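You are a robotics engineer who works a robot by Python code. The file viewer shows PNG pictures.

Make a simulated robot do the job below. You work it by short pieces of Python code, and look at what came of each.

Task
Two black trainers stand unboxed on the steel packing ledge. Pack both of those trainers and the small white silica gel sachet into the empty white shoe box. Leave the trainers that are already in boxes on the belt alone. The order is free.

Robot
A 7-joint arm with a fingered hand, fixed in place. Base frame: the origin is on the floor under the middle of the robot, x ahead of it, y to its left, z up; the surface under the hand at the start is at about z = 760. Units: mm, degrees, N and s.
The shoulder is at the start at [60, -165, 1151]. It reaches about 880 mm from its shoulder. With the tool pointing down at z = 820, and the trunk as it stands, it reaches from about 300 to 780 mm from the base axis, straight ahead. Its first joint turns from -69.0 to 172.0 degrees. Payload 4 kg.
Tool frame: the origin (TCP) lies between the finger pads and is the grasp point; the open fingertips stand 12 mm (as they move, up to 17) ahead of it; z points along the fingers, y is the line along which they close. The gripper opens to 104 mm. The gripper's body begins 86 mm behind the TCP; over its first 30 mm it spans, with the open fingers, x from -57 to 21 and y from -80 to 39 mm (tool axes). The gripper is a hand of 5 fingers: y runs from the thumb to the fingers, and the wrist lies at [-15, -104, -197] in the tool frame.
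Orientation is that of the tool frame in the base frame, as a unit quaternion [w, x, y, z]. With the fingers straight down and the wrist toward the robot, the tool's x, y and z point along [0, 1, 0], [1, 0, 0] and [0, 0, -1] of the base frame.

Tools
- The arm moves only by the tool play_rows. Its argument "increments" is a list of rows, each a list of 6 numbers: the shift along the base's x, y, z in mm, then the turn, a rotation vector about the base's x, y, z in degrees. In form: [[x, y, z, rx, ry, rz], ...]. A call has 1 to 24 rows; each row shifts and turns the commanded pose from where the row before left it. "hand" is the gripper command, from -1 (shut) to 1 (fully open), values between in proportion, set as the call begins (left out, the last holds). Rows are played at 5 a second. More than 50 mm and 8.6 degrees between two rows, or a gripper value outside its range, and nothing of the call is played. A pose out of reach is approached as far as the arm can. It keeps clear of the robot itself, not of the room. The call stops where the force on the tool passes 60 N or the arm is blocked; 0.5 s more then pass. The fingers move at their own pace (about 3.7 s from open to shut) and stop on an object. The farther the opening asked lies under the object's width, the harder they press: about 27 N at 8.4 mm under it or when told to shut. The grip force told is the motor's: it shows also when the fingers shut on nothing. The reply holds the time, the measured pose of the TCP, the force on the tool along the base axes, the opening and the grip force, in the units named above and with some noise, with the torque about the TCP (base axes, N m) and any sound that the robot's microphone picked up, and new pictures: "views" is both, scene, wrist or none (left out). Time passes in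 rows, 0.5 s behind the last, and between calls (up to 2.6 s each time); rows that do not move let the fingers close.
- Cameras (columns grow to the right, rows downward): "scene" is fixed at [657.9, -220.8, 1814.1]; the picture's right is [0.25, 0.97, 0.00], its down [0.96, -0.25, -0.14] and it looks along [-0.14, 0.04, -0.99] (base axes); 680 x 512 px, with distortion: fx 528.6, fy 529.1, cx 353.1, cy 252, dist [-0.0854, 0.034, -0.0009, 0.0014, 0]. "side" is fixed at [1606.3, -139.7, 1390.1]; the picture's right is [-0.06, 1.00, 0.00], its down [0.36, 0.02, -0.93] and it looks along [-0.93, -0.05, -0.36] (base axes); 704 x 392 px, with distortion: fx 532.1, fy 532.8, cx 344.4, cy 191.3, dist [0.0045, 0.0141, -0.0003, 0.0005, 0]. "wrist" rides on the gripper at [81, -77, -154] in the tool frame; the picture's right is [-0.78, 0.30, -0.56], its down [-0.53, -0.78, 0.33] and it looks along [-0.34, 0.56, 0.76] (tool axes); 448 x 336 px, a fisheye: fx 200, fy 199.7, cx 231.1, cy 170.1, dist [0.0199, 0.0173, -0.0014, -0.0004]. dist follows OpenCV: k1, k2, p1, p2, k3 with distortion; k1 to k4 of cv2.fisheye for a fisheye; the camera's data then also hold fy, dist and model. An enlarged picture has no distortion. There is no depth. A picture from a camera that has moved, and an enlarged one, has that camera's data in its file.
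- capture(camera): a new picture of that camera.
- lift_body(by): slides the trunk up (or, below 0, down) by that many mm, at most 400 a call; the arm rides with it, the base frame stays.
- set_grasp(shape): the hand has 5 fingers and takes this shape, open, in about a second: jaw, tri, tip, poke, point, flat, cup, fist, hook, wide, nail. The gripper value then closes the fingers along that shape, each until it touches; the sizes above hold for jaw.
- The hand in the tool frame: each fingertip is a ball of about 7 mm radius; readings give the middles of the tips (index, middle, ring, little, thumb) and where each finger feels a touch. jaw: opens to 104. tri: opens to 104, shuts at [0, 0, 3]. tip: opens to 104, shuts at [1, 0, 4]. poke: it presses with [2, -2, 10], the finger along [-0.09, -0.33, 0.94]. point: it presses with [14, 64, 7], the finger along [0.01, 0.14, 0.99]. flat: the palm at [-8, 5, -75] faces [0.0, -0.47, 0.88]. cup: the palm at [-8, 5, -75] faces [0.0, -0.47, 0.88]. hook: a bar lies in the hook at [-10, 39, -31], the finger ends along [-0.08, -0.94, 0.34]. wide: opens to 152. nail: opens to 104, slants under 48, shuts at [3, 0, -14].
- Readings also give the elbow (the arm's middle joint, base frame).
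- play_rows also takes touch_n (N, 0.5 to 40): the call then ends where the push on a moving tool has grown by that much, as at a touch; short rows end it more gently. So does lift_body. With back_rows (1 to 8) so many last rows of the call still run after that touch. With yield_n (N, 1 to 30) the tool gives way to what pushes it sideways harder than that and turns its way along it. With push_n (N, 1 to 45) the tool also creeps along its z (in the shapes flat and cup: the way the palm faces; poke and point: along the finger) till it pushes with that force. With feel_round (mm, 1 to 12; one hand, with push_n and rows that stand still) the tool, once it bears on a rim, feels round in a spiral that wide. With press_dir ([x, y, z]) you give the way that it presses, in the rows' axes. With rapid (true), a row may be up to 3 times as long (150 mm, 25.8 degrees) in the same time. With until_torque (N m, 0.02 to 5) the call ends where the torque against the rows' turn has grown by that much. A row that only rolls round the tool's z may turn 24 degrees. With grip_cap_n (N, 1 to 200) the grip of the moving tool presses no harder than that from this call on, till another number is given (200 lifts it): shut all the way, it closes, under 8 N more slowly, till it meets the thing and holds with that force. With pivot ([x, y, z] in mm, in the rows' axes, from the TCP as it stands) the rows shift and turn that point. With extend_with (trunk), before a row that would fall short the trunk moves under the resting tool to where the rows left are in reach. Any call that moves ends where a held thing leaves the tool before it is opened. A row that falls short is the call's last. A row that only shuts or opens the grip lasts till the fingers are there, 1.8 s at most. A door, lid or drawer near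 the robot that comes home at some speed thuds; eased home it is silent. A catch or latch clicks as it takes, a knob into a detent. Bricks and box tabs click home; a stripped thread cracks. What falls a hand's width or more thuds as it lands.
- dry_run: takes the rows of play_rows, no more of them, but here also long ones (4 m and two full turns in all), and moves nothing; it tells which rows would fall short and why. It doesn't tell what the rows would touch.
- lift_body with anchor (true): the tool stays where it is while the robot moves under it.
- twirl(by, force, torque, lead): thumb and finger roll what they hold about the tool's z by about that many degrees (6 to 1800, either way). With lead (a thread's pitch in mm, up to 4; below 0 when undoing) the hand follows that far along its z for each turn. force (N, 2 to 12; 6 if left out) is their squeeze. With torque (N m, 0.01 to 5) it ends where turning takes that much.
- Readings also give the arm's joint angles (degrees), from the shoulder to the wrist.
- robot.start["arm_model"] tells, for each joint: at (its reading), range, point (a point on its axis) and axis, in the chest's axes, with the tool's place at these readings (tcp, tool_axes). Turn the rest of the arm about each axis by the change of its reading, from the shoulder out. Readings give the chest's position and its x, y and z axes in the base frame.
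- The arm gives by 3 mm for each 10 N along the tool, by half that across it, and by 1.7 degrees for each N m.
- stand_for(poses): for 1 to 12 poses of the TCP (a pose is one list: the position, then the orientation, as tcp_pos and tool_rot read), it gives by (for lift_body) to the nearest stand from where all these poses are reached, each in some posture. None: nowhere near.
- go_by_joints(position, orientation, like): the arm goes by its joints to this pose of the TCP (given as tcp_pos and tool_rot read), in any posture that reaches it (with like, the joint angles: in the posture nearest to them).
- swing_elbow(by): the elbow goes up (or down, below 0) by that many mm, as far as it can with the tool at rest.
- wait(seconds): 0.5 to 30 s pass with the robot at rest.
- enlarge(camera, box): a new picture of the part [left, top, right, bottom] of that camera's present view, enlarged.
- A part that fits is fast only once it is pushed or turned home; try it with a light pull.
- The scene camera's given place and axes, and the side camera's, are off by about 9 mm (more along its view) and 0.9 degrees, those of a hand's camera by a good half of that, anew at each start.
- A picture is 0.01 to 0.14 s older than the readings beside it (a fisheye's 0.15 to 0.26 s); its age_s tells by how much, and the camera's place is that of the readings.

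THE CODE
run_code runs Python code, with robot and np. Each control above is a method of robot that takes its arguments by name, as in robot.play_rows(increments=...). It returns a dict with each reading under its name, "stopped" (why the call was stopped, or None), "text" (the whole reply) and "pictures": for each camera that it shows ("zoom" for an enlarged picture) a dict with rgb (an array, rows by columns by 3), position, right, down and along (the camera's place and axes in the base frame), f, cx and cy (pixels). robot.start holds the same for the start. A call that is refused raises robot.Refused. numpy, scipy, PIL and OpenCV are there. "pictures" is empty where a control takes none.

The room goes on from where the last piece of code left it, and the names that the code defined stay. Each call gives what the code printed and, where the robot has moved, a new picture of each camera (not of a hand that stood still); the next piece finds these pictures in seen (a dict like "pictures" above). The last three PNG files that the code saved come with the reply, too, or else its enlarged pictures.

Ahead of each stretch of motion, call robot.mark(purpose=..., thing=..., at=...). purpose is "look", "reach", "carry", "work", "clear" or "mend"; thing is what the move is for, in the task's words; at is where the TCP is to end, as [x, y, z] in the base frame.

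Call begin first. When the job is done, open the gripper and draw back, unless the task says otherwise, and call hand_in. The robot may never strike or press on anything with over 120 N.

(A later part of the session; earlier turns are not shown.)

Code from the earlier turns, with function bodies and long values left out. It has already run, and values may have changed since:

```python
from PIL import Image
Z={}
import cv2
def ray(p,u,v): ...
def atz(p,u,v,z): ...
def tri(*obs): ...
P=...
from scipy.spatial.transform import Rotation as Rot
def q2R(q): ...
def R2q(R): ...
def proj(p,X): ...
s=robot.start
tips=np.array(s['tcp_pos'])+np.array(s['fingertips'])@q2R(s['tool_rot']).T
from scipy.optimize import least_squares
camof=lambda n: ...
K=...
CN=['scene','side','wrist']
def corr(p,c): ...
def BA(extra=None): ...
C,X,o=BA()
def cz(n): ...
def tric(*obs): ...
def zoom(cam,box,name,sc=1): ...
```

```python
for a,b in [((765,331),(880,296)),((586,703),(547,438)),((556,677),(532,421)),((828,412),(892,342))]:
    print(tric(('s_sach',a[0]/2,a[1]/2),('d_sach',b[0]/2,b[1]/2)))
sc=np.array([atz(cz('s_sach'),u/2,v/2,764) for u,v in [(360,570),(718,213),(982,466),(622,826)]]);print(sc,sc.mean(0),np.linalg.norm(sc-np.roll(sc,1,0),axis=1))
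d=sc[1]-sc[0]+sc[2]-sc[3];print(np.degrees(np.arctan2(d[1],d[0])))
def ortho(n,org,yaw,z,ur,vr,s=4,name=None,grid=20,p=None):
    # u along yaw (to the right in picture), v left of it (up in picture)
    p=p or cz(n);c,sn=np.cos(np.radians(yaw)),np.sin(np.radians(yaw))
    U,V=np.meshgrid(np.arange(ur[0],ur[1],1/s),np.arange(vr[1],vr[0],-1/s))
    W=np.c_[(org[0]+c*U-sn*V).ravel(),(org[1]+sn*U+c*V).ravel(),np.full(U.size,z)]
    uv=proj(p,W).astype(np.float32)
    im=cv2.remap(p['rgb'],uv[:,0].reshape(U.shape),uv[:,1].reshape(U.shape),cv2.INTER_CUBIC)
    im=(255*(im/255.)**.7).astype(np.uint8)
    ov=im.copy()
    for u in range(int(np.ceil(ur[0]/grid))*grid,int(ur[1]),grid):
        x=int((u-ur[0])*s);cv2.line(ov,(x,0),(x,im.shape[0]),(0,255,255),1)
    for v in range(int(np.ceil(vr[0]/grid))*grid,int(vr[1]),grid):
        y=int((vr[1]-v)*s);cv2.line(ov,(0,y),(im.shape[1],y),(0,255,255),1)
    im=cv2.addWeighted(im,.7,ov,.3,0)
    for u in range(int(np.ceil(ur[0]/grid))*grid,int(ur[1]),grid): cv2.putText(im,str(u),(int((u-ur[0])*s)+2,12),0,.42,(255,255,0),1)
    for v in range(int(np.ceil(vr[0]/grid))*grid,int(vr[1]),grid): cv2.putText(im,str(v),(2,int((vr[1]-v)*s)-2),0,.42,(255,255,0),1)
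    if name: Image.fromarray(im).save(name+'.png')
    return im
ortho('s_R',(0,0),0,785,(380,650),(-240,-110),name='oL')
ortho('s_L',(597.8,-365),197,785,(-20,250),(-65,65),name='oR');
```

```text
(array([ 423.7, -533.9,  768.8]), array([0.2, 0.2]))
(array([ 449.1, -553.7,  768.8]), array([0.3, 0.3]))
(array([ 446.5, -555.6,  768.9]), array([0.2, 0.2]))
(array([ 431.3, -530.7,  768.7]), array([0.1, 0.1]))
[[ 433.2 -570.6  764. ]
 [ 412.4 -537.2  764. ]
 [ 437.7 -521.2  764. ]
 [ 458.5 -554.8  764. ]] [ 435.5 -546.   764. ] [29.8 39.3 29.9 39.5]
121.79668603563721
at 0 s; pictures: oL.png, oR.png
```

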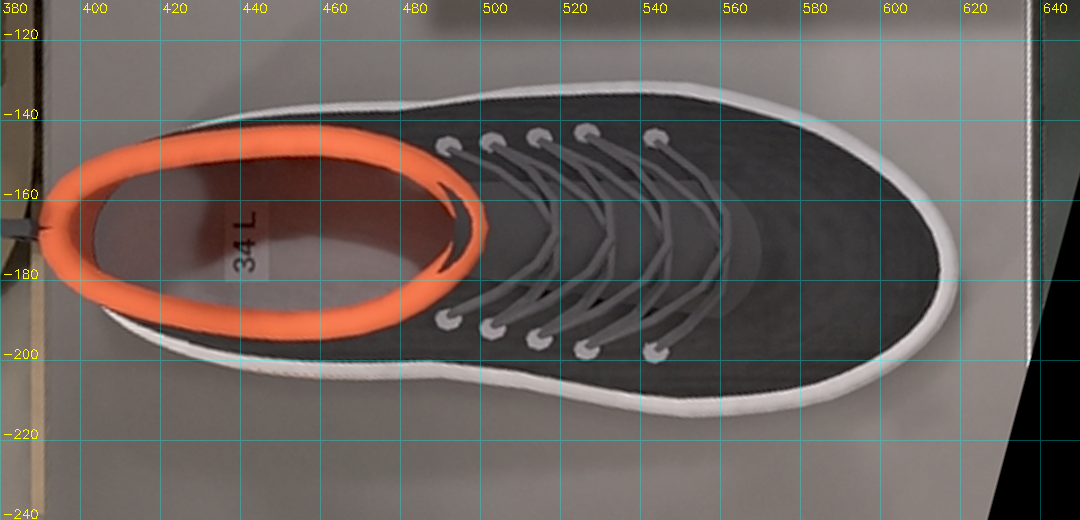

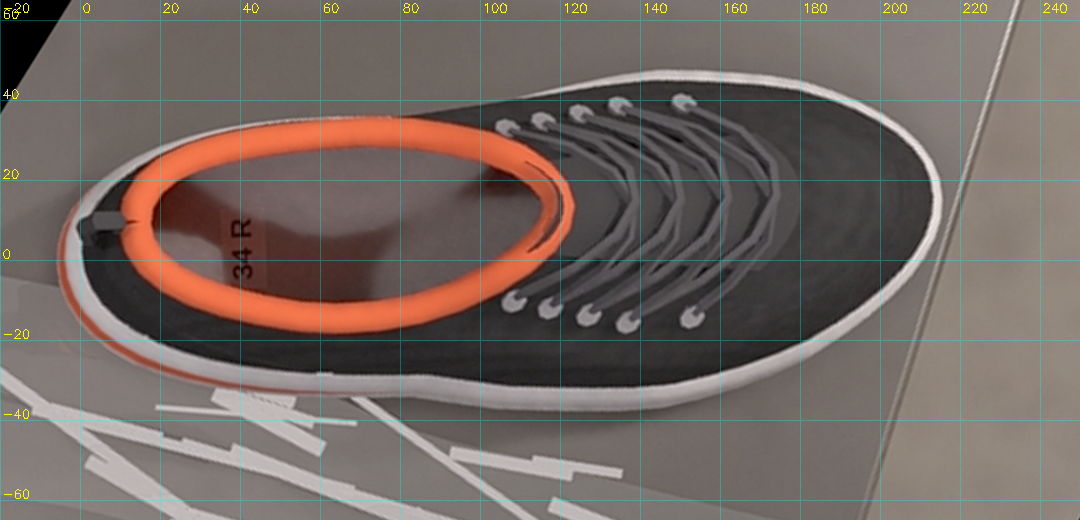

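```python
def relift(n,xy,z0,z1):
    o=cz(n)['position'];p=np.r_[xy,z0];return o+(p-o)*(z1-o[2])/(z0-o[2])
def R2(a): a=np.radians(a);return np.array([[np.cos(a),-np.sin(a)],[np.sin(a),np.cos(a)]])
fL=[((544,-144.5),817.5),((544,-198),817.5),((492,-146.5),838.5),((492,-189.7),838.5),((389.5,-167.5),848),((501.7,-167.5),848),((619.5,-178),785)]
fR=[((153,-14.5),817.5),((150.5,39.5),817.5),((108.5,-10),838.5),((106.5,33),838.5),((10.3,9.5),848),((123.3,13),848),((215.5,14),785)]
A=np.array([relift('s_R',np.array(a),785,z)[:2] for a,z in fL])
B=np.array([relift('s_L',np.array([597.8,-365])+R2(197)@np.array(a),785,z)[:2] for a,z in fR])
print(A,B)
Al=(A-[399,-170.5])*[1,-1]
o=least_squares(lambda x:(Al@R2(x[2]).T+x[:2]-B).ravel(),[600,-365,198]);print('R pose',o.x,o.fun)
poseR=o.x.copy(); poseL=np.array([399,-170.5,0])
outL=np.array([(399,-170.5),(401,-161),(406,-153.5),(418,-145),(430,-141),(440,-139),(460,-136.5),(480,-135.5),(500,-133),(520,-131),(540,-130.3),(560,-132),(580,-138),(600,-149.5),(610,-159),(617,-169),(619.5,-178),(617,-187),(610,-196),(600,-204),(590,-208.5),(570,-213),(550,-214),(530,-211.5),(510,-207),(490,-204),(460,-204),(440,-202),(420,-196),(406,-187.5),(401,-180)])-poseL[:2]
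outR=outL*[1,-1]
place=lambda out,p: out@R2(p[2]).T+np.array(p[:2])
ortho('s_box',(0,0),0,875.6,(465,775),(-90,125),name='oB')
def layout(pL,pR,ps,name='lay'):
    im=ortho('s_box',(0,0),0,875.6,(465,775),(-90,125))
    for pl in [place(outL,pL),place(outR,pR),place(np.array([(19.5,14.5),(-19.5,14.5),(-19.5,-14.5),(19.5,-14.5)]),ps)]:
        cv2.polylines(im,[np.c_[(pl[:,0]-465)*4,(125-pl[:,1])*4].astype(np.int32)],True,(255,0,0),2)
    Image.fromarray(im).save(name+'.png')
layout((525,57.5,0.4),(718,-17,180.4),(510,24,0))
def Rtool(yaw,tilt=(0,0,0)):
    a=np.radians(yaw);y=np.array([np.cos(a),np.sin(a),0]);z=np.array([0,0,-1.])
    return Rot.from_rotvec(np.radians(tilt)).as_matrix()@np.c_[np.cross(y,z),y,z]
poses=[[435.5,-546,760]+R2q(Rtool(31.8)),[510,24,770]+R2q(Rtool(90,(0,6,0))),[485,-170,820]+R2q(Rtool(90,(15,0,0))),[610,57,825]+R2q(Rtool(90,(15,0,0))),[515,-393,820]+R2q(Rtool(109,(-10,0,0))),[630,-17,825]+R2q(Rtool(90,(-10,0,0)))]
print(robot.stand_for(poses=poses)['text'])
def rowsto(p0,R0,p1,R1): return list(np.array(p1)-p0)+list(np.degrees(Rot.from_matrix(R1@R0.T).as_rotvec()))
pp=[s['tcp_pos']+s['tool_rot']]+poses if isinstance(s['tcp_pos'],list) else [list(s['tcp_pos'])+list(s['tool_rot'])]+poses
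rows=[rowsto(np.array(a[:3]),q2R(a[3:]),b[:3],q2R(b[3:])) for a,b in zip(pp,pp[1:])]
print(robot.dry_run(increments=rows))
```

```text
[[ 547.6 -146.9]
 [ 547.6 -198.7]
 [ 500.5 -150.3]
 [ 500.5 -191.3]
 [ 405.8 -170.7]
 [ 511.2 -170.7]
 [ 619.5 -178. ]] [[ 453.8 -390.4]
 [ 471.4 -439.7]
 [ 499.7 -378.6]
 [ 513.4 -417. ]
 [ 594.8 -367.6]
 [ 494.3 -401.8]
 [ 395.8 -441.4]]
R pose [ 602.1 -365.2  198.6] [-0.   0.2 -1.1  0.4 -0.2  0.1 -0.9 -0.2  1.   0.   1.6  0.6 -0.3 -1.2]
by: -100.0
{'stopped': None, 'text': 'would fall short: row 1, 2, 3, 4, 5, 6 (row 1: joint 7 at its end (1 is at the shoulder); short by 235.0 mm and 14.0 degrees; another posture of the arm reaches the last pose; with extend_with the robot looks for a place from which the rows are in reach)\nfingertips at the last pose, as now bent (base frame): [[622.0, 41.0, 813.0], [639.0, 42.0, 812.0], [656.0, 43.0, 816.0], [671.0, 44.0, 835.0], [628.0, -74.0, 834.0]]', 'would fall short': 'row 1, 2, 3, 4, 5, 6 (row 1: joint 7 at its end (1 is at the shoulder); short by 235.0 mm and 14.0 degrees; another posture of the arm reaches the last pose; with extend_with the robot looks for a place from which the rows are in reach)', 'fingertips at the last pose, as now bent (base frame)': [[622.0, 41.0, 813.0], [639.0, 42.0, 812.0], [656.0, 43.0, 816.0], [671.0, 44.0, 835.0], [628.0, -74.0, 834.0]], 'pictures': {}}
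at 0 s; pictures: scene, wrist, side, oB.png, lay.png
```

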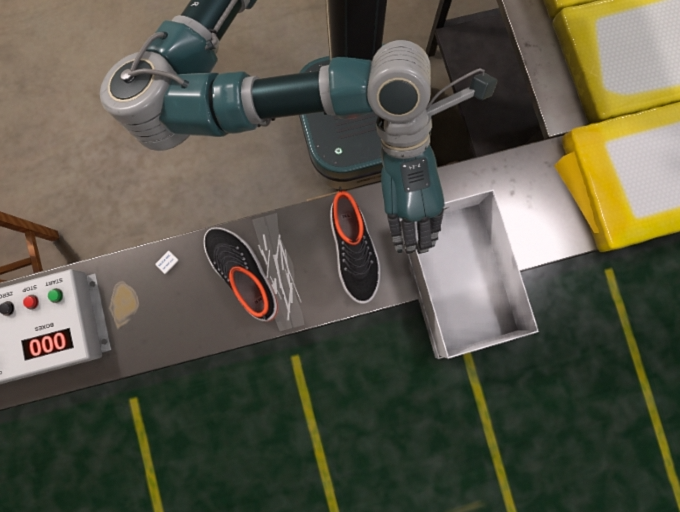

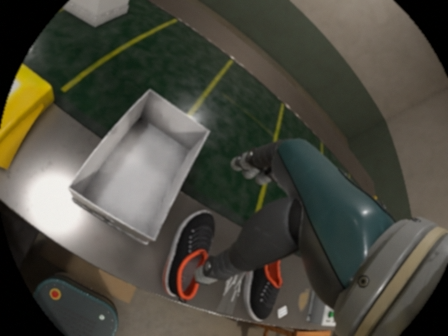

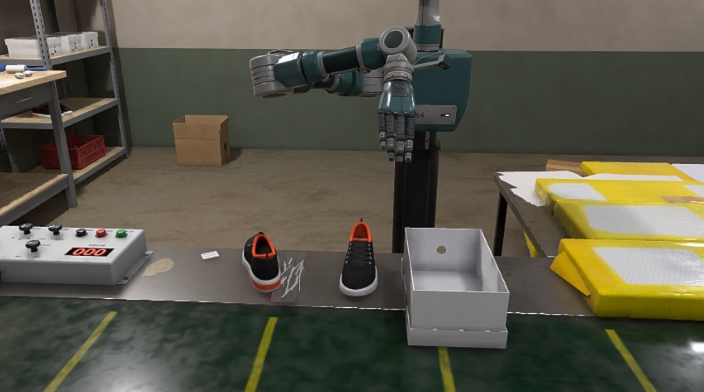

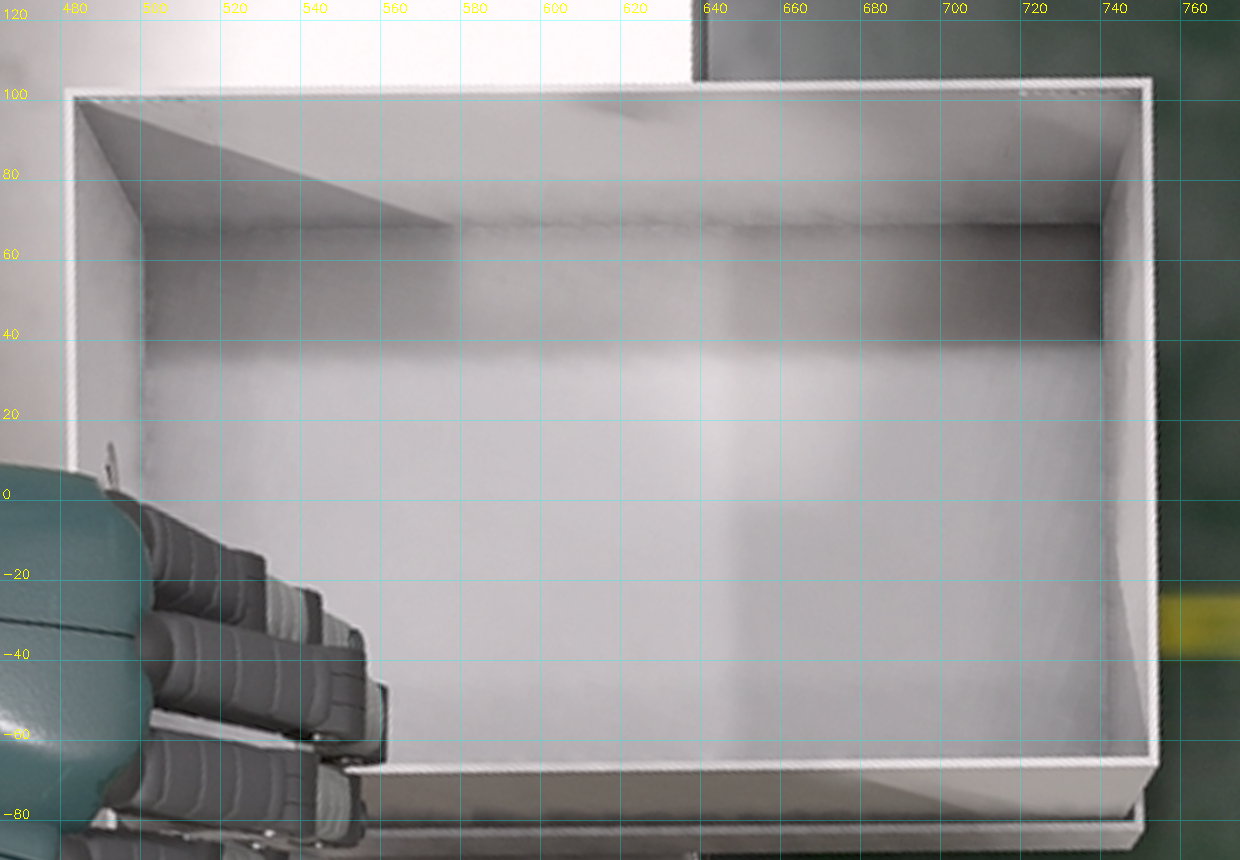

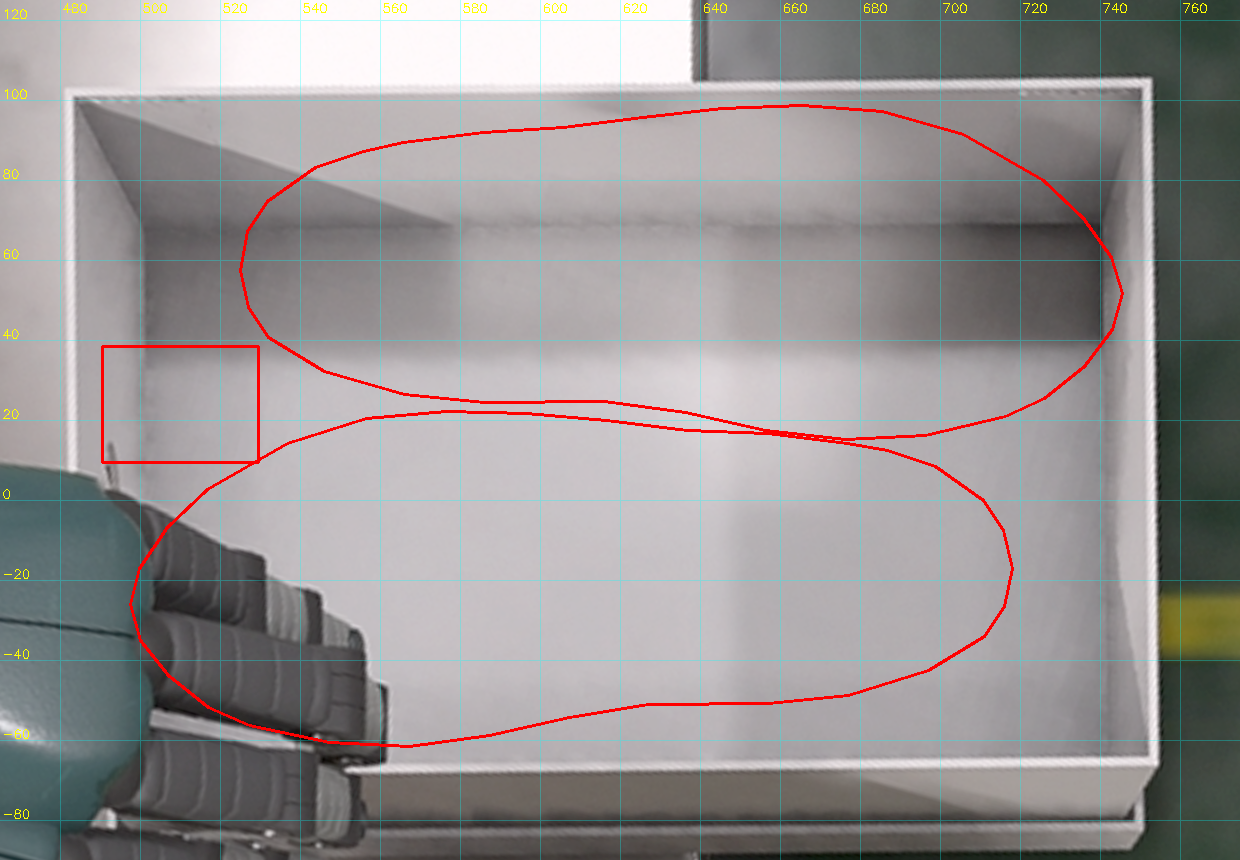

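```python
AM=robot.start['arm_model'];q0=np.array(AM['at']);RG=np.array(AM['range'])
PT=np.array(AM['point']);AX=np.array(AM['axis']);AX/=np.linalg.norm(AX,axis=1)[:,None]
CH=np.array(s['chest position']);CA=np.array(s['chest axes']).T
def fk(q,dz=0,allp=False):
    R=np.eye(3);t=np.zeros(3);pts=[]
    for i in range(7):
        pts.append(R@PT[i]+t)
        Ri=cv2.Rodrigues(AX[i]*np.radians(q[i]-q0[i]))[0]
        t=t+R@(PT[i]-Ri@PT[i]);R=R@Ri
    p=CA@(R@AM['tcp']+t)+CH+[0,0,dz];Rt=CA@R@np.array(AM['tool_axes']).T
    if allp: return p,Rt,np.array(pts)@CA.T+CH+[0,0,dz]
    return p,Rt
print(fk(q0,allp=True))
def ik(p,R,qi,dz=0,w=0.01):
    def f(q):
        a,B=fk(q,dz);return np.r_[a-p,3*np.degrees(cv2.Rodrigues(B@R.T)[0].ravel()),w*(q-qi)]
    o=least_squares(f,np.clip(qi,RG[:,0]+1.1,RG[:,1]-1.1),bounds=(RG[:,0]+1,RG[:,1]-1),max_nfev=80)
    return o.x,np.linalg.norm(o.fun[:6])
qf=q0.copy();qf[4]+=180;qf[5]*=-1;qf[6]+=180
cands={'sach32':([435.5,-546,775],Rtool(31.8)),'sach-58':([435.5,-546,775],Rtool(-58.2)),'sach-148':([435.5,-546,775],Rtool(-148.2)),
'sbox90':([510,24,780],Rtool(90,(0,6,0))),'sbox0':([715,18,780],Rtool(0,(0,-10,0))),'sbox-90':([725,10,780],Rtool(-90,(0,-6,0))),
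'L90':([485,-170,820],Rtool(90,(15,0,0))),'Lb90':([610,57,825],Rtool(90,(15,0,0))),'R109':([515,-393,820],Rtool(109,(-10,0,0))),'Rb90':([630,-17,825],Rtool(90,(-10,0,0))),
'L-90':([485,-170,820],Rtool(-90,(10,0,0))),'Lb-90':([610,57,825],Rtool(-90,(10,0,0))),'R-71':([515,-393,820],Rtool(-71,(-15,0,0))),'Rb-90':([630,-17,825],Rtool(-90,(-15,0,0)))}
for k,(p,R) in cands.items():
    for dz in (0,):
        a,e=ik(np.array(p),R,q0,dz);b,e2=ik(np.array(p),R,qf,dz)
        print(k,dz,a,round(e,1),fk(a,dz,True)[2][3],'|',b,round(e2,1))
```

```text
(array([ 507.8,  -76.9, 1070.4]), array([[ 0.,  1.,  0.],
       [ 1., -0., -0.],
       [-0.,  0., -1.]]), array([[  60.3,  -94.2, 1151.4],
       [  60.3, -164.2, 1151.4],
       [ 132.2, -236. , 1161.1],
       [ 312.8, -389.4, 1190.1],
       [ 354.4, -297.8, 1218.1],
       [ 403.1,  -91.6, 1267.5],
       [ 436.2,  -91.7, 1223.6]]))
sach32 0 [ -57.9  114.4   -8.4   69.1 -155.1  -40.9 -115. ] 0.0 [ 187.4 -475.  1208.1] | [ 57.3  85.9 -88.4  69.1 142.6 -43.7 -78.7] 0.0
sach-58 0 [  70.6   87.  -101.3   97.4 -139.5   54.6  -85.1] 0.0 [  94.2 -502.7 1135.2] | [  70.6   87.  -101.3   97.4   40.5  -54.6   94.9] 0.0
sach-148 0 [  67.7   63.4  -88.6   63.6 -109.4  101.   -29.9] 0.0 [ 217.7 -459.3 1087.4] | [  62.    63.1  -79.2   63.7   66.1 -103.6  149.1] 0.0
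sbox90 0 [ 101.3   17.9 -146.    86.3 -163.   -25.7 -109.8] 26.4 [ 384.2 -258.  1198.9] | [ 57.3  28.6 -70.2  82.4  91.8 -65.4 -46. ] 0.0
sbox0 0 [  71.    14.6  -93.1   65.1 -150.5   53.1 -105.5] 0.0 [ 375.7 -230.7 1041.7] | [ 70.   14.7 -91.3  65.1  28.6 -53.6  73.3] 0.0
sbox-90 0 [  73.3  -19.4  -83.6    7.  -139.3   82.1  -55.5] 30.7 [ 361.8  -32.7 1063.5] | [ 73.4 -19.4 -84.1   7.   41.2 -82.1 124.5] 30.6
L90 0 [  99.5   50.8 -146.    85.7 -163.   -49.8 -133.4] 41.6 [ 283.3 -420.8 1171.7] | [ 42.7  57.  -52.   89.7 116.8 -67.8 -77.2] 0.0
Lb90 0 [  96.3   11.9 -141.2   60.  -163.   -44.8 -107.6] 0.0 [ 395.2 -222.1 1172.5] | [ 57.1  17.1 -53.8  59.9  97.1 -68.1 -66.7] 0.0
R109 0 [  70.8   37.4 -146.     3.  -163.  -109.9 -139. ] 91.5 [ 316.  -362.  1044.5] | [  62.6   56.4  -64.4   60.1  101.4  -96.  -106.8] 0.0
Rb90 0 [ 109.    15.9 -146.    90.4 -104.4    6.8 -171. ] 80.2 [ 377.6 -246.7 1243.4] | [ 69.5  18.1 -69.2  56.3  88.8 -75.5 -58.3] 0.0
L-90 0 [  70.6   42.2  -85.9  105.6 -118.6  109.3  -28.1] 0.0 [ 310.8 -377.8 1064.5] | [  70.6   42.2  -85.9  105.6   61.4 -109.3  151.9] 0.0
Lb-90 0 [  76.1   -4.7  -85.8   48.2 -120.5  106.2  -38.6] 0.0 [ 387.9 -116.7 1071.6] | [  76.    -4.7  -85.7   48.2   59.5 -106.2  141.4] 0.0
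R-71 0 [  72.3   60.   -95.7  101.8 -146.9   99.8  -62.6] 0.0 [ 237.8 -448.8 1092.6] | [ 72.3  60.  -95.7 101.9  33.  -99.9 117.3] 0.0
Rb-90 0 [  75.3  -14.3  -96.7   27.1 -132.4  111.7  -50.1] 0.0 [ 373.6  -61.  1067. ] | [  75.3  -14.3  -96.7   27.2   47.6 -111.8  129.9] 0.0
at 0 s; pictures: none, as the robot has not moved
```

```python
for k,(p,R) in cands.items():
    print(k,robot.stand_for(poses=[list(p)+R2q(R)])['text'])
for zh in (850,900):
  qh,e=ik(np.array([435.5,-546,zh]),Rtool(31.8),np.array([57.3,85.9,-70,69.1,142.6,-43.7,-78.7]));print(qh,e)
  for t in np.linspace(0,1,11):
    p,R,pts=fk(q0+(qh-q0)*t,0,True);print(round(t,1),p,R[:,2],pts[3],pts[5])
```

```text
sach32 by: -100.0
sach-58 by: 0.0
sach-148 by: -100.0
sbox90 by: 0.0
sbox0 by: -200.0
sbox-90 by: None
L90 by: 0.0
Lb90 by: -100.0
R109 by: -100.0
Rb90 by: -100.0
L-90 by: 0.0
Lb-90 by: -100.0
R-71 by: 0.0
Rb-90 by: None
[ 53.1  91.6 -73.3  75.2 132.4 -50.6 -67.5] 0.00024950672391676364
0.0 [ 507.8  -76.9 1070.4] [ 0. -0. -1.] [ 312.8 -389.4 1190.1] [ 403.1  -91.6 1267.5]
0.1 [ 463.1  -35.7 1046.1] [-0.4  0.4 -0.8] [ 295.8 -409.5 1169.4] [ 437.1 -132.1 1246.2]
0.2 [ 446.8   -3.4 1081.4] [-0.5  0.8 -0.4] [ 275.6 -428.1 1151.6] [ 464.3 -178.  1220.2]
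0.3 [ 484.5   -9.3 1145.9] [-0.3  0.9  0.1] [ 252.7 -444.8 1137.2] [ 483.2 -228.4 1190.7]
0.4 [ 566.4  -73.7 1192.8] [0.1 0.8 0.6] [ 227.8 -459.7 1126.5] [ 492.9 -282.3 1159.6]
0.5 [ 652.4 -193.1 1186.2] [0.6 0.4 0.7] [ 201.4 -472.5 1120. ] [ 492.6 -338.7 1128.7]
0.6 [ 697.3 -337.8 1119.7] [ 0.9 -0.1  0.4] [ 174.2 -483.4 1117.6] [ 482.3 -396.3 1100.2]
0.7 [ 677.8 -465.6 1017.2] [ 0.9 -0.5 -0. ] [ 146.9 -492.  1119.5] [ 462.3 -453.9 1076. ]
0.8 [ 604.5 -543.4  917.7] [ 0.6 -0.6 -0.5] [ 120.2 -498.5 1125.8] [ 433.4 -510.2 1058. ]
0.9 [ 512.  -563.6  856.1] [ 0.2 -0.4 -0.9] [  94.8 -502.7 1136.1] [ 397.  -563.9 1048. ]
1.0 [ 435.5 -546.   850. ] [ 0.  0. -1.] [  71.3 -504.6 1150.3] [ 354.6 -613.8 1047.2]
[ 55.4  94.  -68.1  77.5 127.8 -56.4 -61.6] 0.002081856850066843
0.0 [ 507.8  -76.9 1070.4] [ 0. -0. -1.] [ 312.8 -389.4 1190.1] [ 403.1  -91.6 1267.5]
0.1 [ 465.9  -34.6 1052.1] [-0.3  0.4 -0.8] [ 294.6 -410.6 1170.4] [ 435.1 -133.6 1250.3]
0.2 [ 452.    -3.3 1093.1] [-0.5  0.8 -0.4] [ 273.2 -429.9 1153.7] [ 460.5 -180.8 1229. ]
0.3 [ 489.8  -12.7 1163.4] [-0.3  0.9  0.1] [ 249.2 -447.3 1140.4] [ 478.1 -232.2 1204.8]
0.4 [ 569.   -82.2 1217.1] [0.1 0.8 0.6] [ 223.1 -462.6 1130.8] [ 486.8 -286.8 1179.2]
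0.5 [ 651.1 -206.4 1218. ] [0.6 0.4 0.7] [ 195.5 -475.6 1125.2] [ 486.3 -343.5 1154.1]
0.6 [ 693.1 -353.6 1158.6] [ 0.9 -0.1  0.5] [ 167.2 -486.4 1123.9] [ 476.2 -401.1 1131.3]
0.7 [ 673.6 -480.7 1061.2] [ 0.9 -0.5 -0. ] [ 138.8 -494.7 1126.9] [ 457.  -458.2 1112.6]
0.8 [ 602.8 -554.9  964.4] [ 0.6 -0.6 -0.5] [ 111.  -500.5 1134.2] [ 429.5 -513.5 1099.7]
0.9 [ 512.8 -569.9  904.2] [ 0.2 -0.4 -0.9] [  84.4 -503.8 1145.5] [ 394.8 -565.8 1094.2]
1.0 [ 435.5 -546.   900. ] [ 0.  0. -1.] [  59.9 -504.6 1160.7] [ 354.6 -613.8 1097.2]
at 0 s; pictures: scene, wrist, side
```

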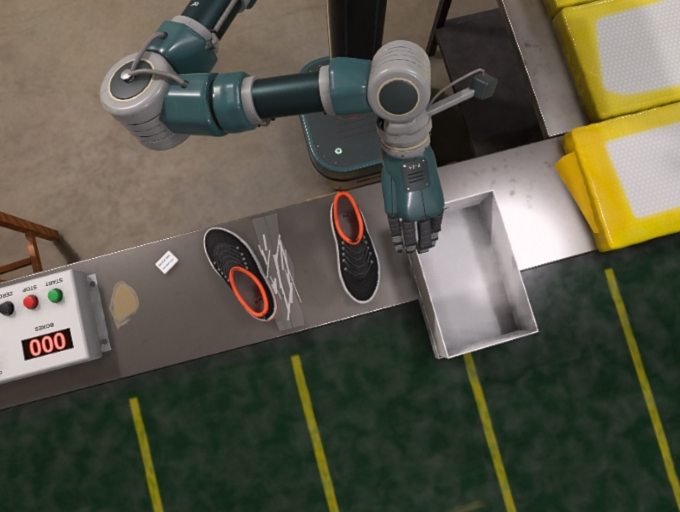

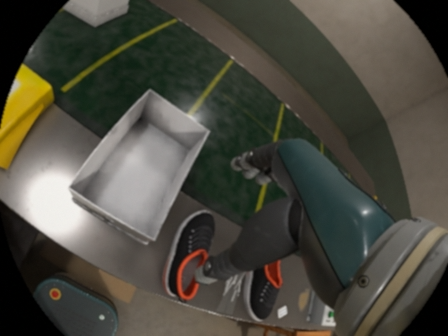

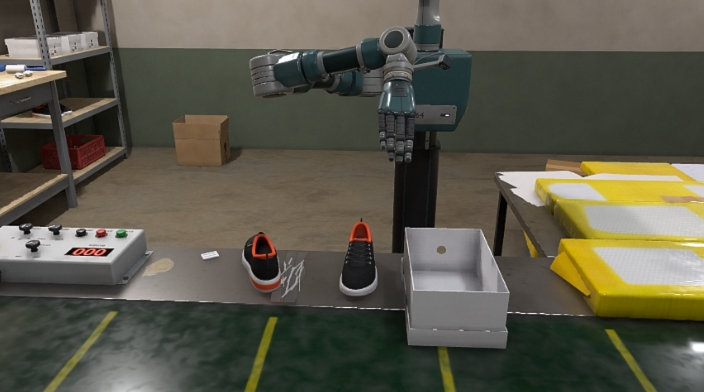

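```python
for k in ['sach32','sbox90','L90','Lb90','R109','Rb90','Lb-90','Rb-90']:
    p,R=cands[k]
    if k=='sach32': p=[435.5,-546,752]
    print(k,robot.dry_run(increments=[rowsto(np.array(s['tcp_pos']),q2R(s['tool_rot']),p,R)])['text'].split('\n')[0])
```

```text
sach32 would fall short: row 1 (row 1: joint 7 at its end (1 is at the shoulder); short by 235.0 mm and 14.0 degrees; another posture of the arm reaches the last pose; with extend_with the robot looks for a place from which the rows are in reach)
sbox90 would fall short: row 1 (row 1: joint 7 at its end (1 is at the shoulder); short by 109.0 mm and 33.0 degrees; another posture of the arm reaches the last pose; with extend_with the robot looks for a place from which the rows are in reach)
L90 would fall short: row 1 (row 1: joint 7 at its end (1 is at the shoulder); short by 129.0 mm and 44.0 degrees; another posture of the arm reaches the last pose; with extend_with the robot looks for a place from which the rows are in reach)
Lb90 would fall short: row 1 (row 1: joint 7 at its end (1 is at the shoulder); short by 120.0 mm and 37.0 degrees; another posture of the arm reaches the last pose; with extend_with the robot looks for a place from which the rows are in reach)
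R109 would fall short: row 1 (row 1: joint 7 at its end (1 is at the shoulder); short by 256.0 mm and 70.0 degrees; another posture of the arm reaches the last pose; with extend_with the robot looks for a place from which the rows are in reach)
Rb90 would fall short: row 1 (row 1: joint 7 at its end (1 is at the shoulder); short by 122.0 mm and 40.0 degrees; another posture of the arm reaches the last pose; with extend_with the robot looks for a place from which the rows are in reach)
Lb-90 every row is in reach
Rb-90 every row is in reach
at 0 s; pictures: scene, wrist, side
```

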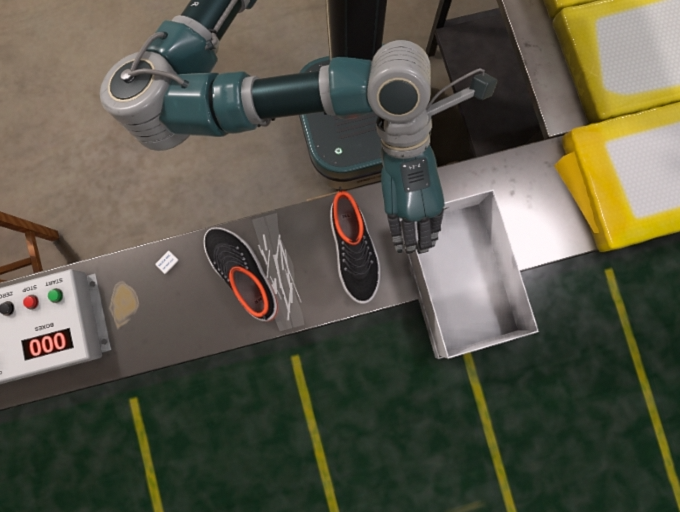

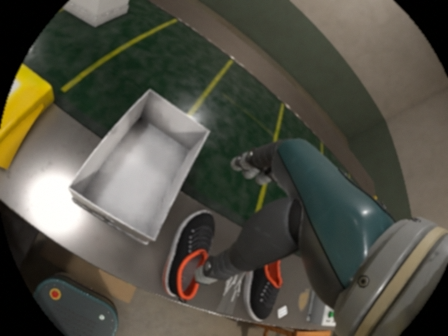

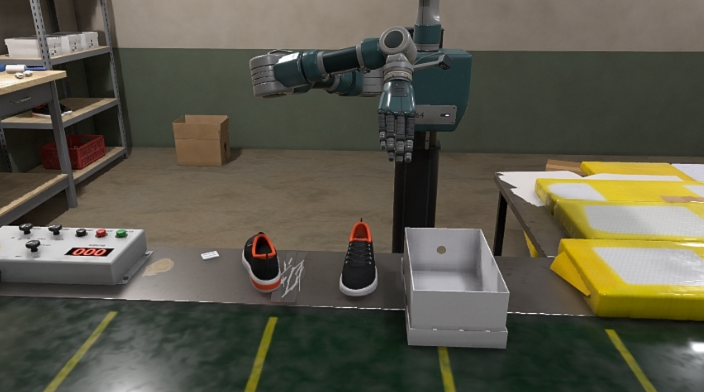

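```python
def show(r):
    global last
    last=r;print(r['text']);return r
robot.mark(purpose='reach',thing='silica gel sachet',at=[435.5,-546,757])
try:
    show(robot.go_by_joints(position=[435.5,-546,915],orientation=R2q(Rtool(31.8)),like=[55.4,94,-66,77.5,126,-58,-61]))
    show(robot.set_grasp(shape='nail'))
except robot.Refused as e: print('refused',e)
```

```text
time_s: 6.6
tcp_pos: [435.6, -545.0, 914.9]
tool_rot: [0.001, 0.487, 0.874, 0.0]
force: [-0.5, 0.1, -0.1]
ft_torque: [-0.01, 0.02, 0.0]
grip_width: 103.9
grasp_force: 0.0
shape: jaw
fingertips: [[6.1, 57.5, 3.3], [-11.0, 58.8, 4.1], [-27.9, 59.5, 0.7], [-42.7, 57.0, -19.7], [-0.6, -58.3, 2.5]]
joint angles: [53.1, 95.4, -63.4, 79.6, 126.4, -57.5, -59.0]
elbow: [54.9, -503.4, 1166.7]
trunk travel left (down, up): [-646.0, 264.0]
chest position: [1.4, -4.9, 1151.7]
chest axes: [[1.0, 0.0, -0.0011], [0.0, 1.0, 0.0046], [0.0011, -0.0046, 1.0]]
time_s: 7.5
tcp_pos: [435.7, -544.9, 914.8]
tool_rot: [0.001, 0.487, 0.874, 0.0]
force: [1.0, -0.5, 0.4]
ft_torque: [-0.04, -0.03, -0.01]
grip_width: 97.8
grasp_force: 0.1
shape: nail
fingertips: [[-0.3, 57.7, 2.2], [-9.4, -2.5, -41.8], [-25.0, -6.1, -51.6], [-35.2, -8.5, -55.3], [-0.6, -58.3, 2.5]]
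joint angles: [53.1, 95.3, -63.4, 79.6, 126.4, -57.5, -59.1]
elbow: [53.3, -504.0, 1167.7]
trunk travel left (down, up): [-646.0, 264.0]
chest position: [1.5, -4.9, 1151.7]
chest axes: [[1.0, 0.0, -0.0011], [0.0, 1.0, 0.0046], [0.0011, -0.0046, 1.0]]
at 8 s; pictures: scene, wrist, side
```

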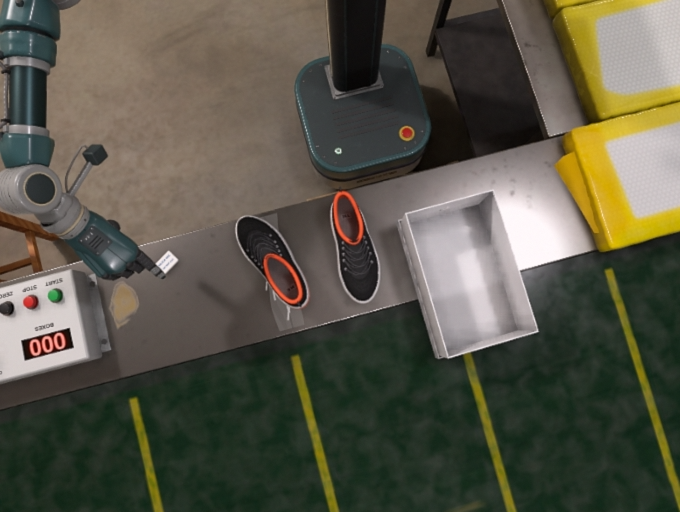

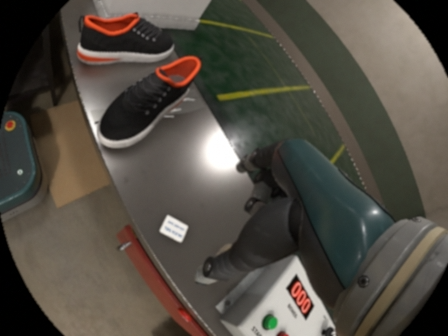

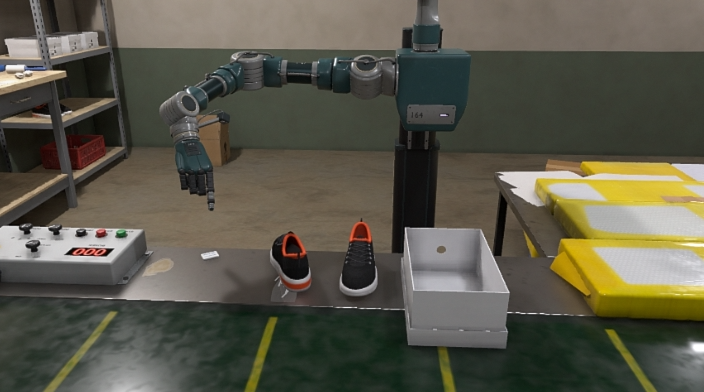

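```python
zoom('scene',[215,185,395,325],'s_2',2)
zoom('wrist',[60,0,220,160],'w_2',2)
zoom('wrist',[130,140,290,300],'w_sach2',2)
print(proj(cz('w_sach2'),np.c_[sc[:,:2],[765]*4])*2)
print(proj(cz('w_2'),[X['eyeL1'],X['eyeL3'],X['tabL'],X['lid_fr']])*2)
```

```text
[[337.6 500.7]
 [229.4 448.8]
 [275.5 362. ]
 [376.4 415.2]]
[[715.3 575.2]
 [648.3 525.9]
 [412.1 396. ]
 [834.8 526. ]]
at 11 s; pictures: s_2.png, w_2.png, w_sach2.png
```

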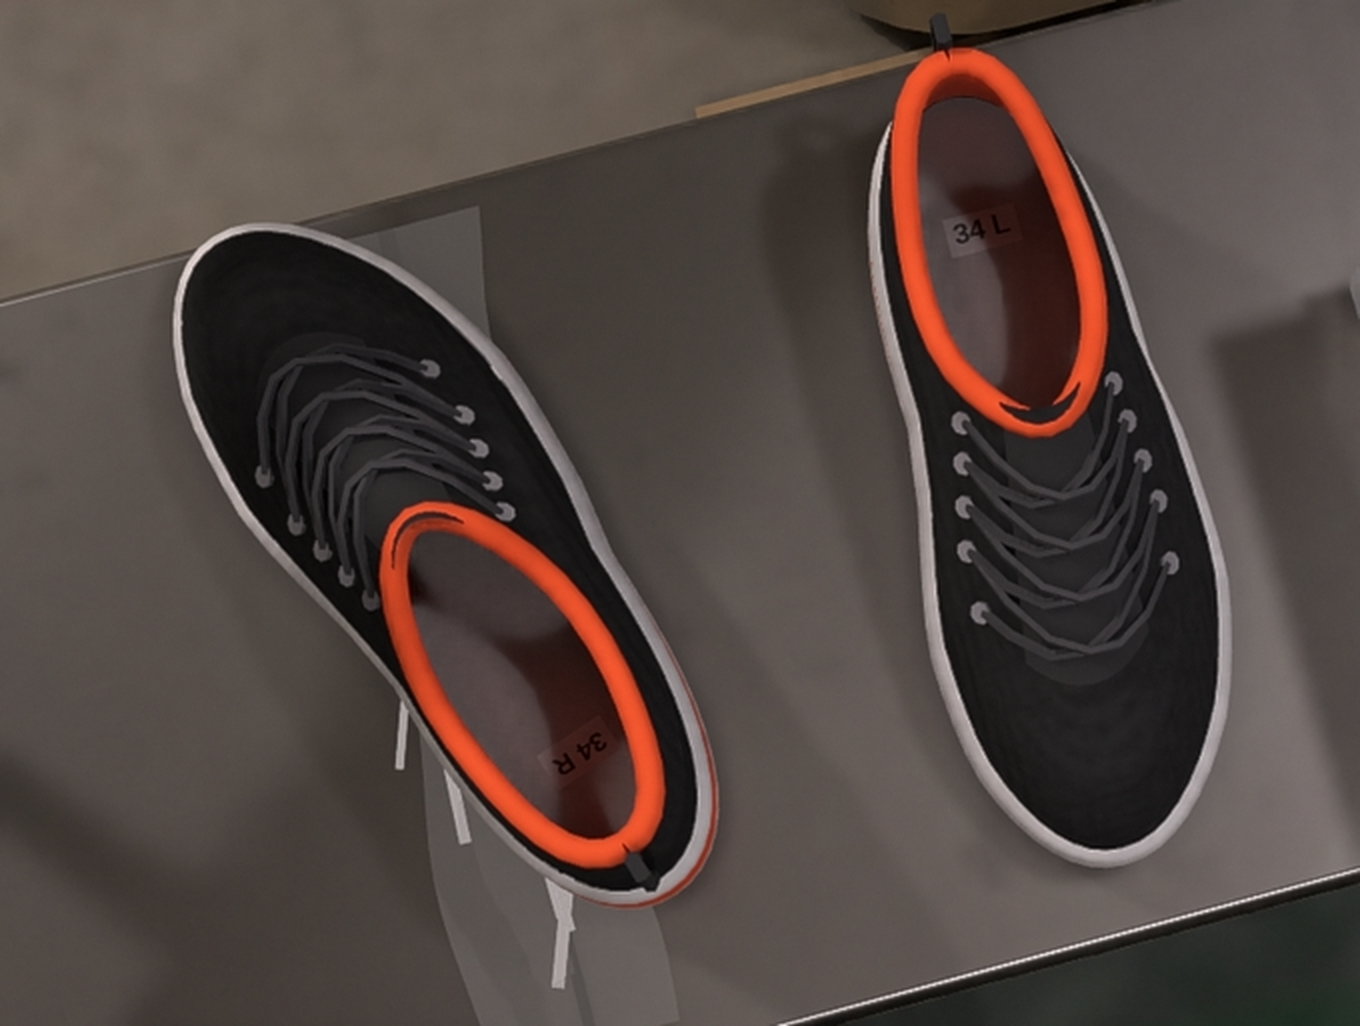

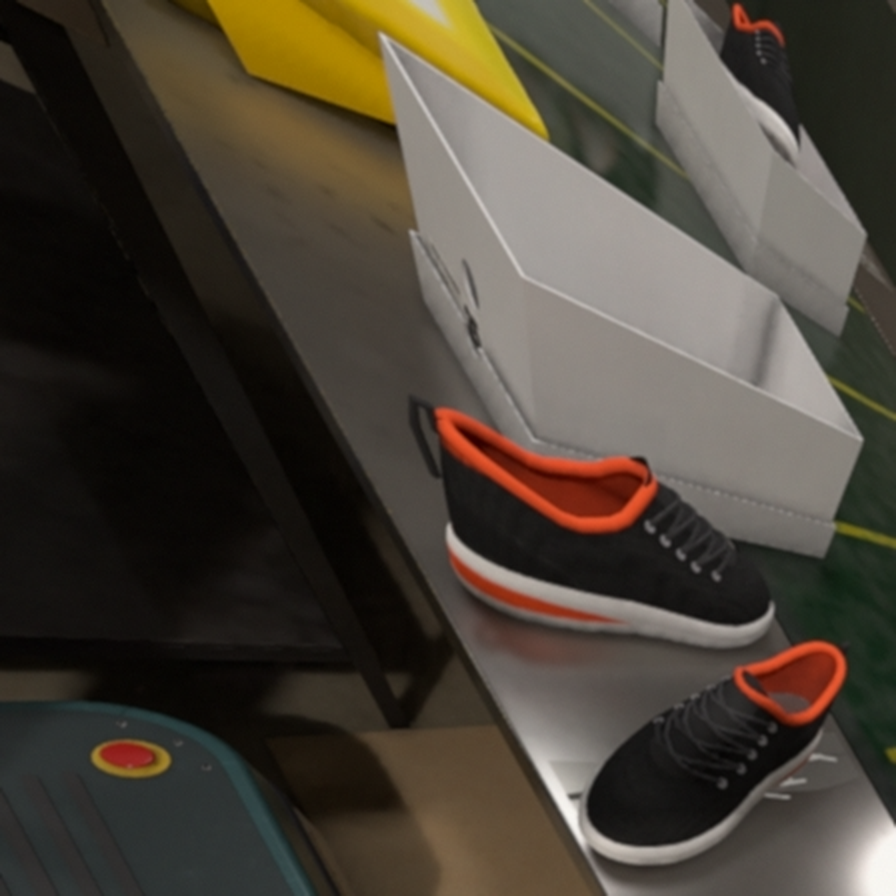

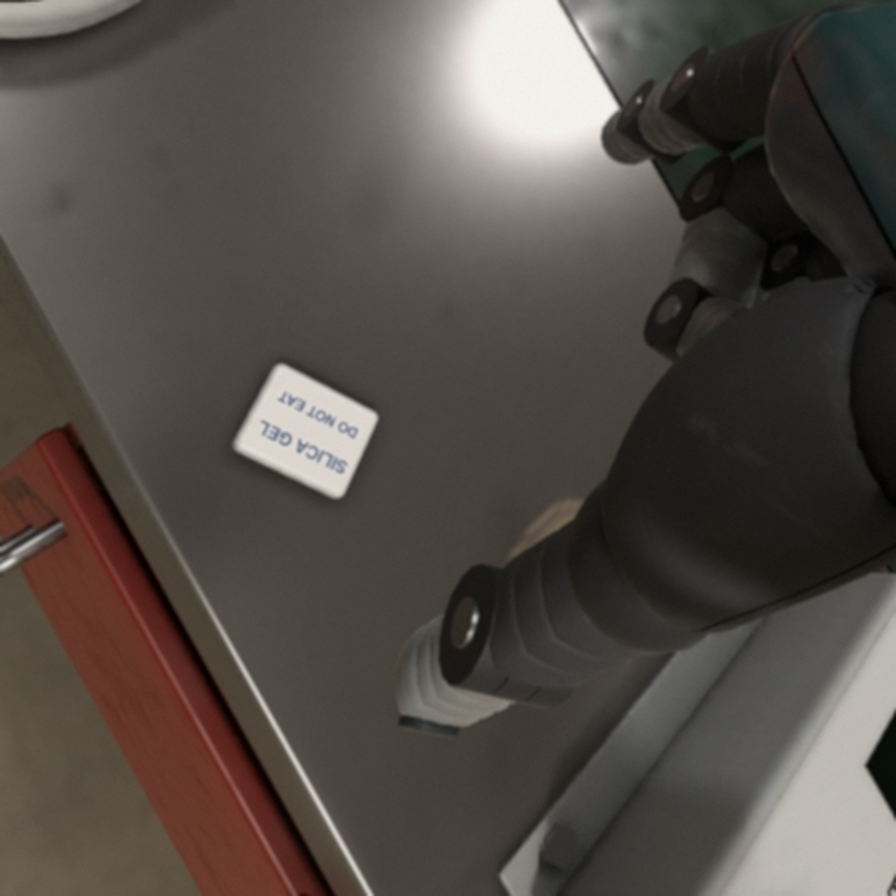

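```python
from scipy.spatial.transform import Slerp
from scipy.interpolate import BSpline
def cur(): return np.array(last['tcp_pos'],float),q2R(last['tool_rot'])
def ease(n,a=0.3):
    t=(np.arange(n)+.5)/n;v=np.minimum(1,np.minimum(t,1-t)/a);v=np.sin(v*np.pi/2)
    return np.r_[0,np.cumsum(v)/v.sum()]
def path(pts,R0,R1,n,rs=(0,1),a=0.3):
    # smooth curve with pts as control points; the turn takes place over the share rs of the way
    pts=np.array(pts,float);k=min(2,len(pts)-1)
    kn=np.r_[[0]*k,np.linspace(0,1,len(pts)-k+1),[1]*k]
    Cv=BSpline(kn,pts,k)(np.linspace(0,1,600));L=np.r_[0,np.cumsum(np.linalg.norm(np.diff(Cv,axis=0),axis=1)+1e-9)];L/=L[-1]
    e=ease(n,a);Ps=np.c_[[np.interp(e,L,Cv[:,i]) for i in range(3)]].T
    rv=np.degrees(Rot.from_matrix(R1@R0.T).as_rotvec());f=np.clip((e-rs[0])/(rs[1]-rs[0]),0,1)
    rows=np.c_[np.diff(Ps,axis=0),np.outer(np.diff(f),rv)]
    assert np.linalg.norm(rows[:,:3],axis=1).max()<50 and np.linalg.norm(rows[:,3:],axis=1).max()<8.6,(np.linalg.norm(rows[:,:3],axis=1).max(),np.linalg.norm(rows[:,3:],axis=1).max())
    return rows.round(3).tolist(),Ps
def tipsW(): p,R=cur();return p+np.array(last['fingertips'])@R.T
H=lambda w:-1+2*w/104
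p,R=cur()
rows,_=path([p,[435.5,-546,800]],R,Rtool(31.8),11)
show(robot.play_rows(increments=rows,hand=H(41)))
print(tipsW())
zoom('wrist',[150,150,270,270],'w_sach3',2)
zoom('side',[170,205,250,275],'d_sach3',2)
zoom('scene',[110,215,200,295],'s_sach3',2);
```

```text
time_s: 16.1
tcp_pos: [435.2, -545.4, 799.9]
tool_rot: [-0.001, 0.486, 0.874, 0.001]
force: [0.4, -0.5, -0.8]
ft_torque: [-0.01, -0.02, -0.01]
grip_width: 41.3
grasp_force: 0.1
shape: nail
fingertips: [[2.2, 27.7, -14.5], [-9.0, -4.1, -46.7], [-24.9, -7.3, -54.8], [-35.5, -8.3, -61.6], [1.8, -29.0, -15.0]]
joint angles: [45.1, 88.8, -71.7, 73.2, 136.8, -45.5, -72.9]
elbow: [84.0, -504.5, 1138.8]
joints allow a turn about the tool's z of: [20.0, -110.0]
trunk travel left (down, up): [-646.0, 264.0]
chest position: [1.7, -4.9, 1151.7]
chest axes: [[1.0, 0.0, -0.0013], [0.0, 1.0, 0.0046], [0.0013, -0.0046, 1.0]]
[[ 457.6 -529.   814.4]
 [ 436.5 -555.3  846.6]
 [ 442.2 -570.6  854.6]
 [ 446.9 -580.1  861.4]
 [ 409.6 -559.2  814.9]]
at 16 s; pictures: scene, wrist, side, w_sach3.png, d_sach3.png, s_sach3.png
```

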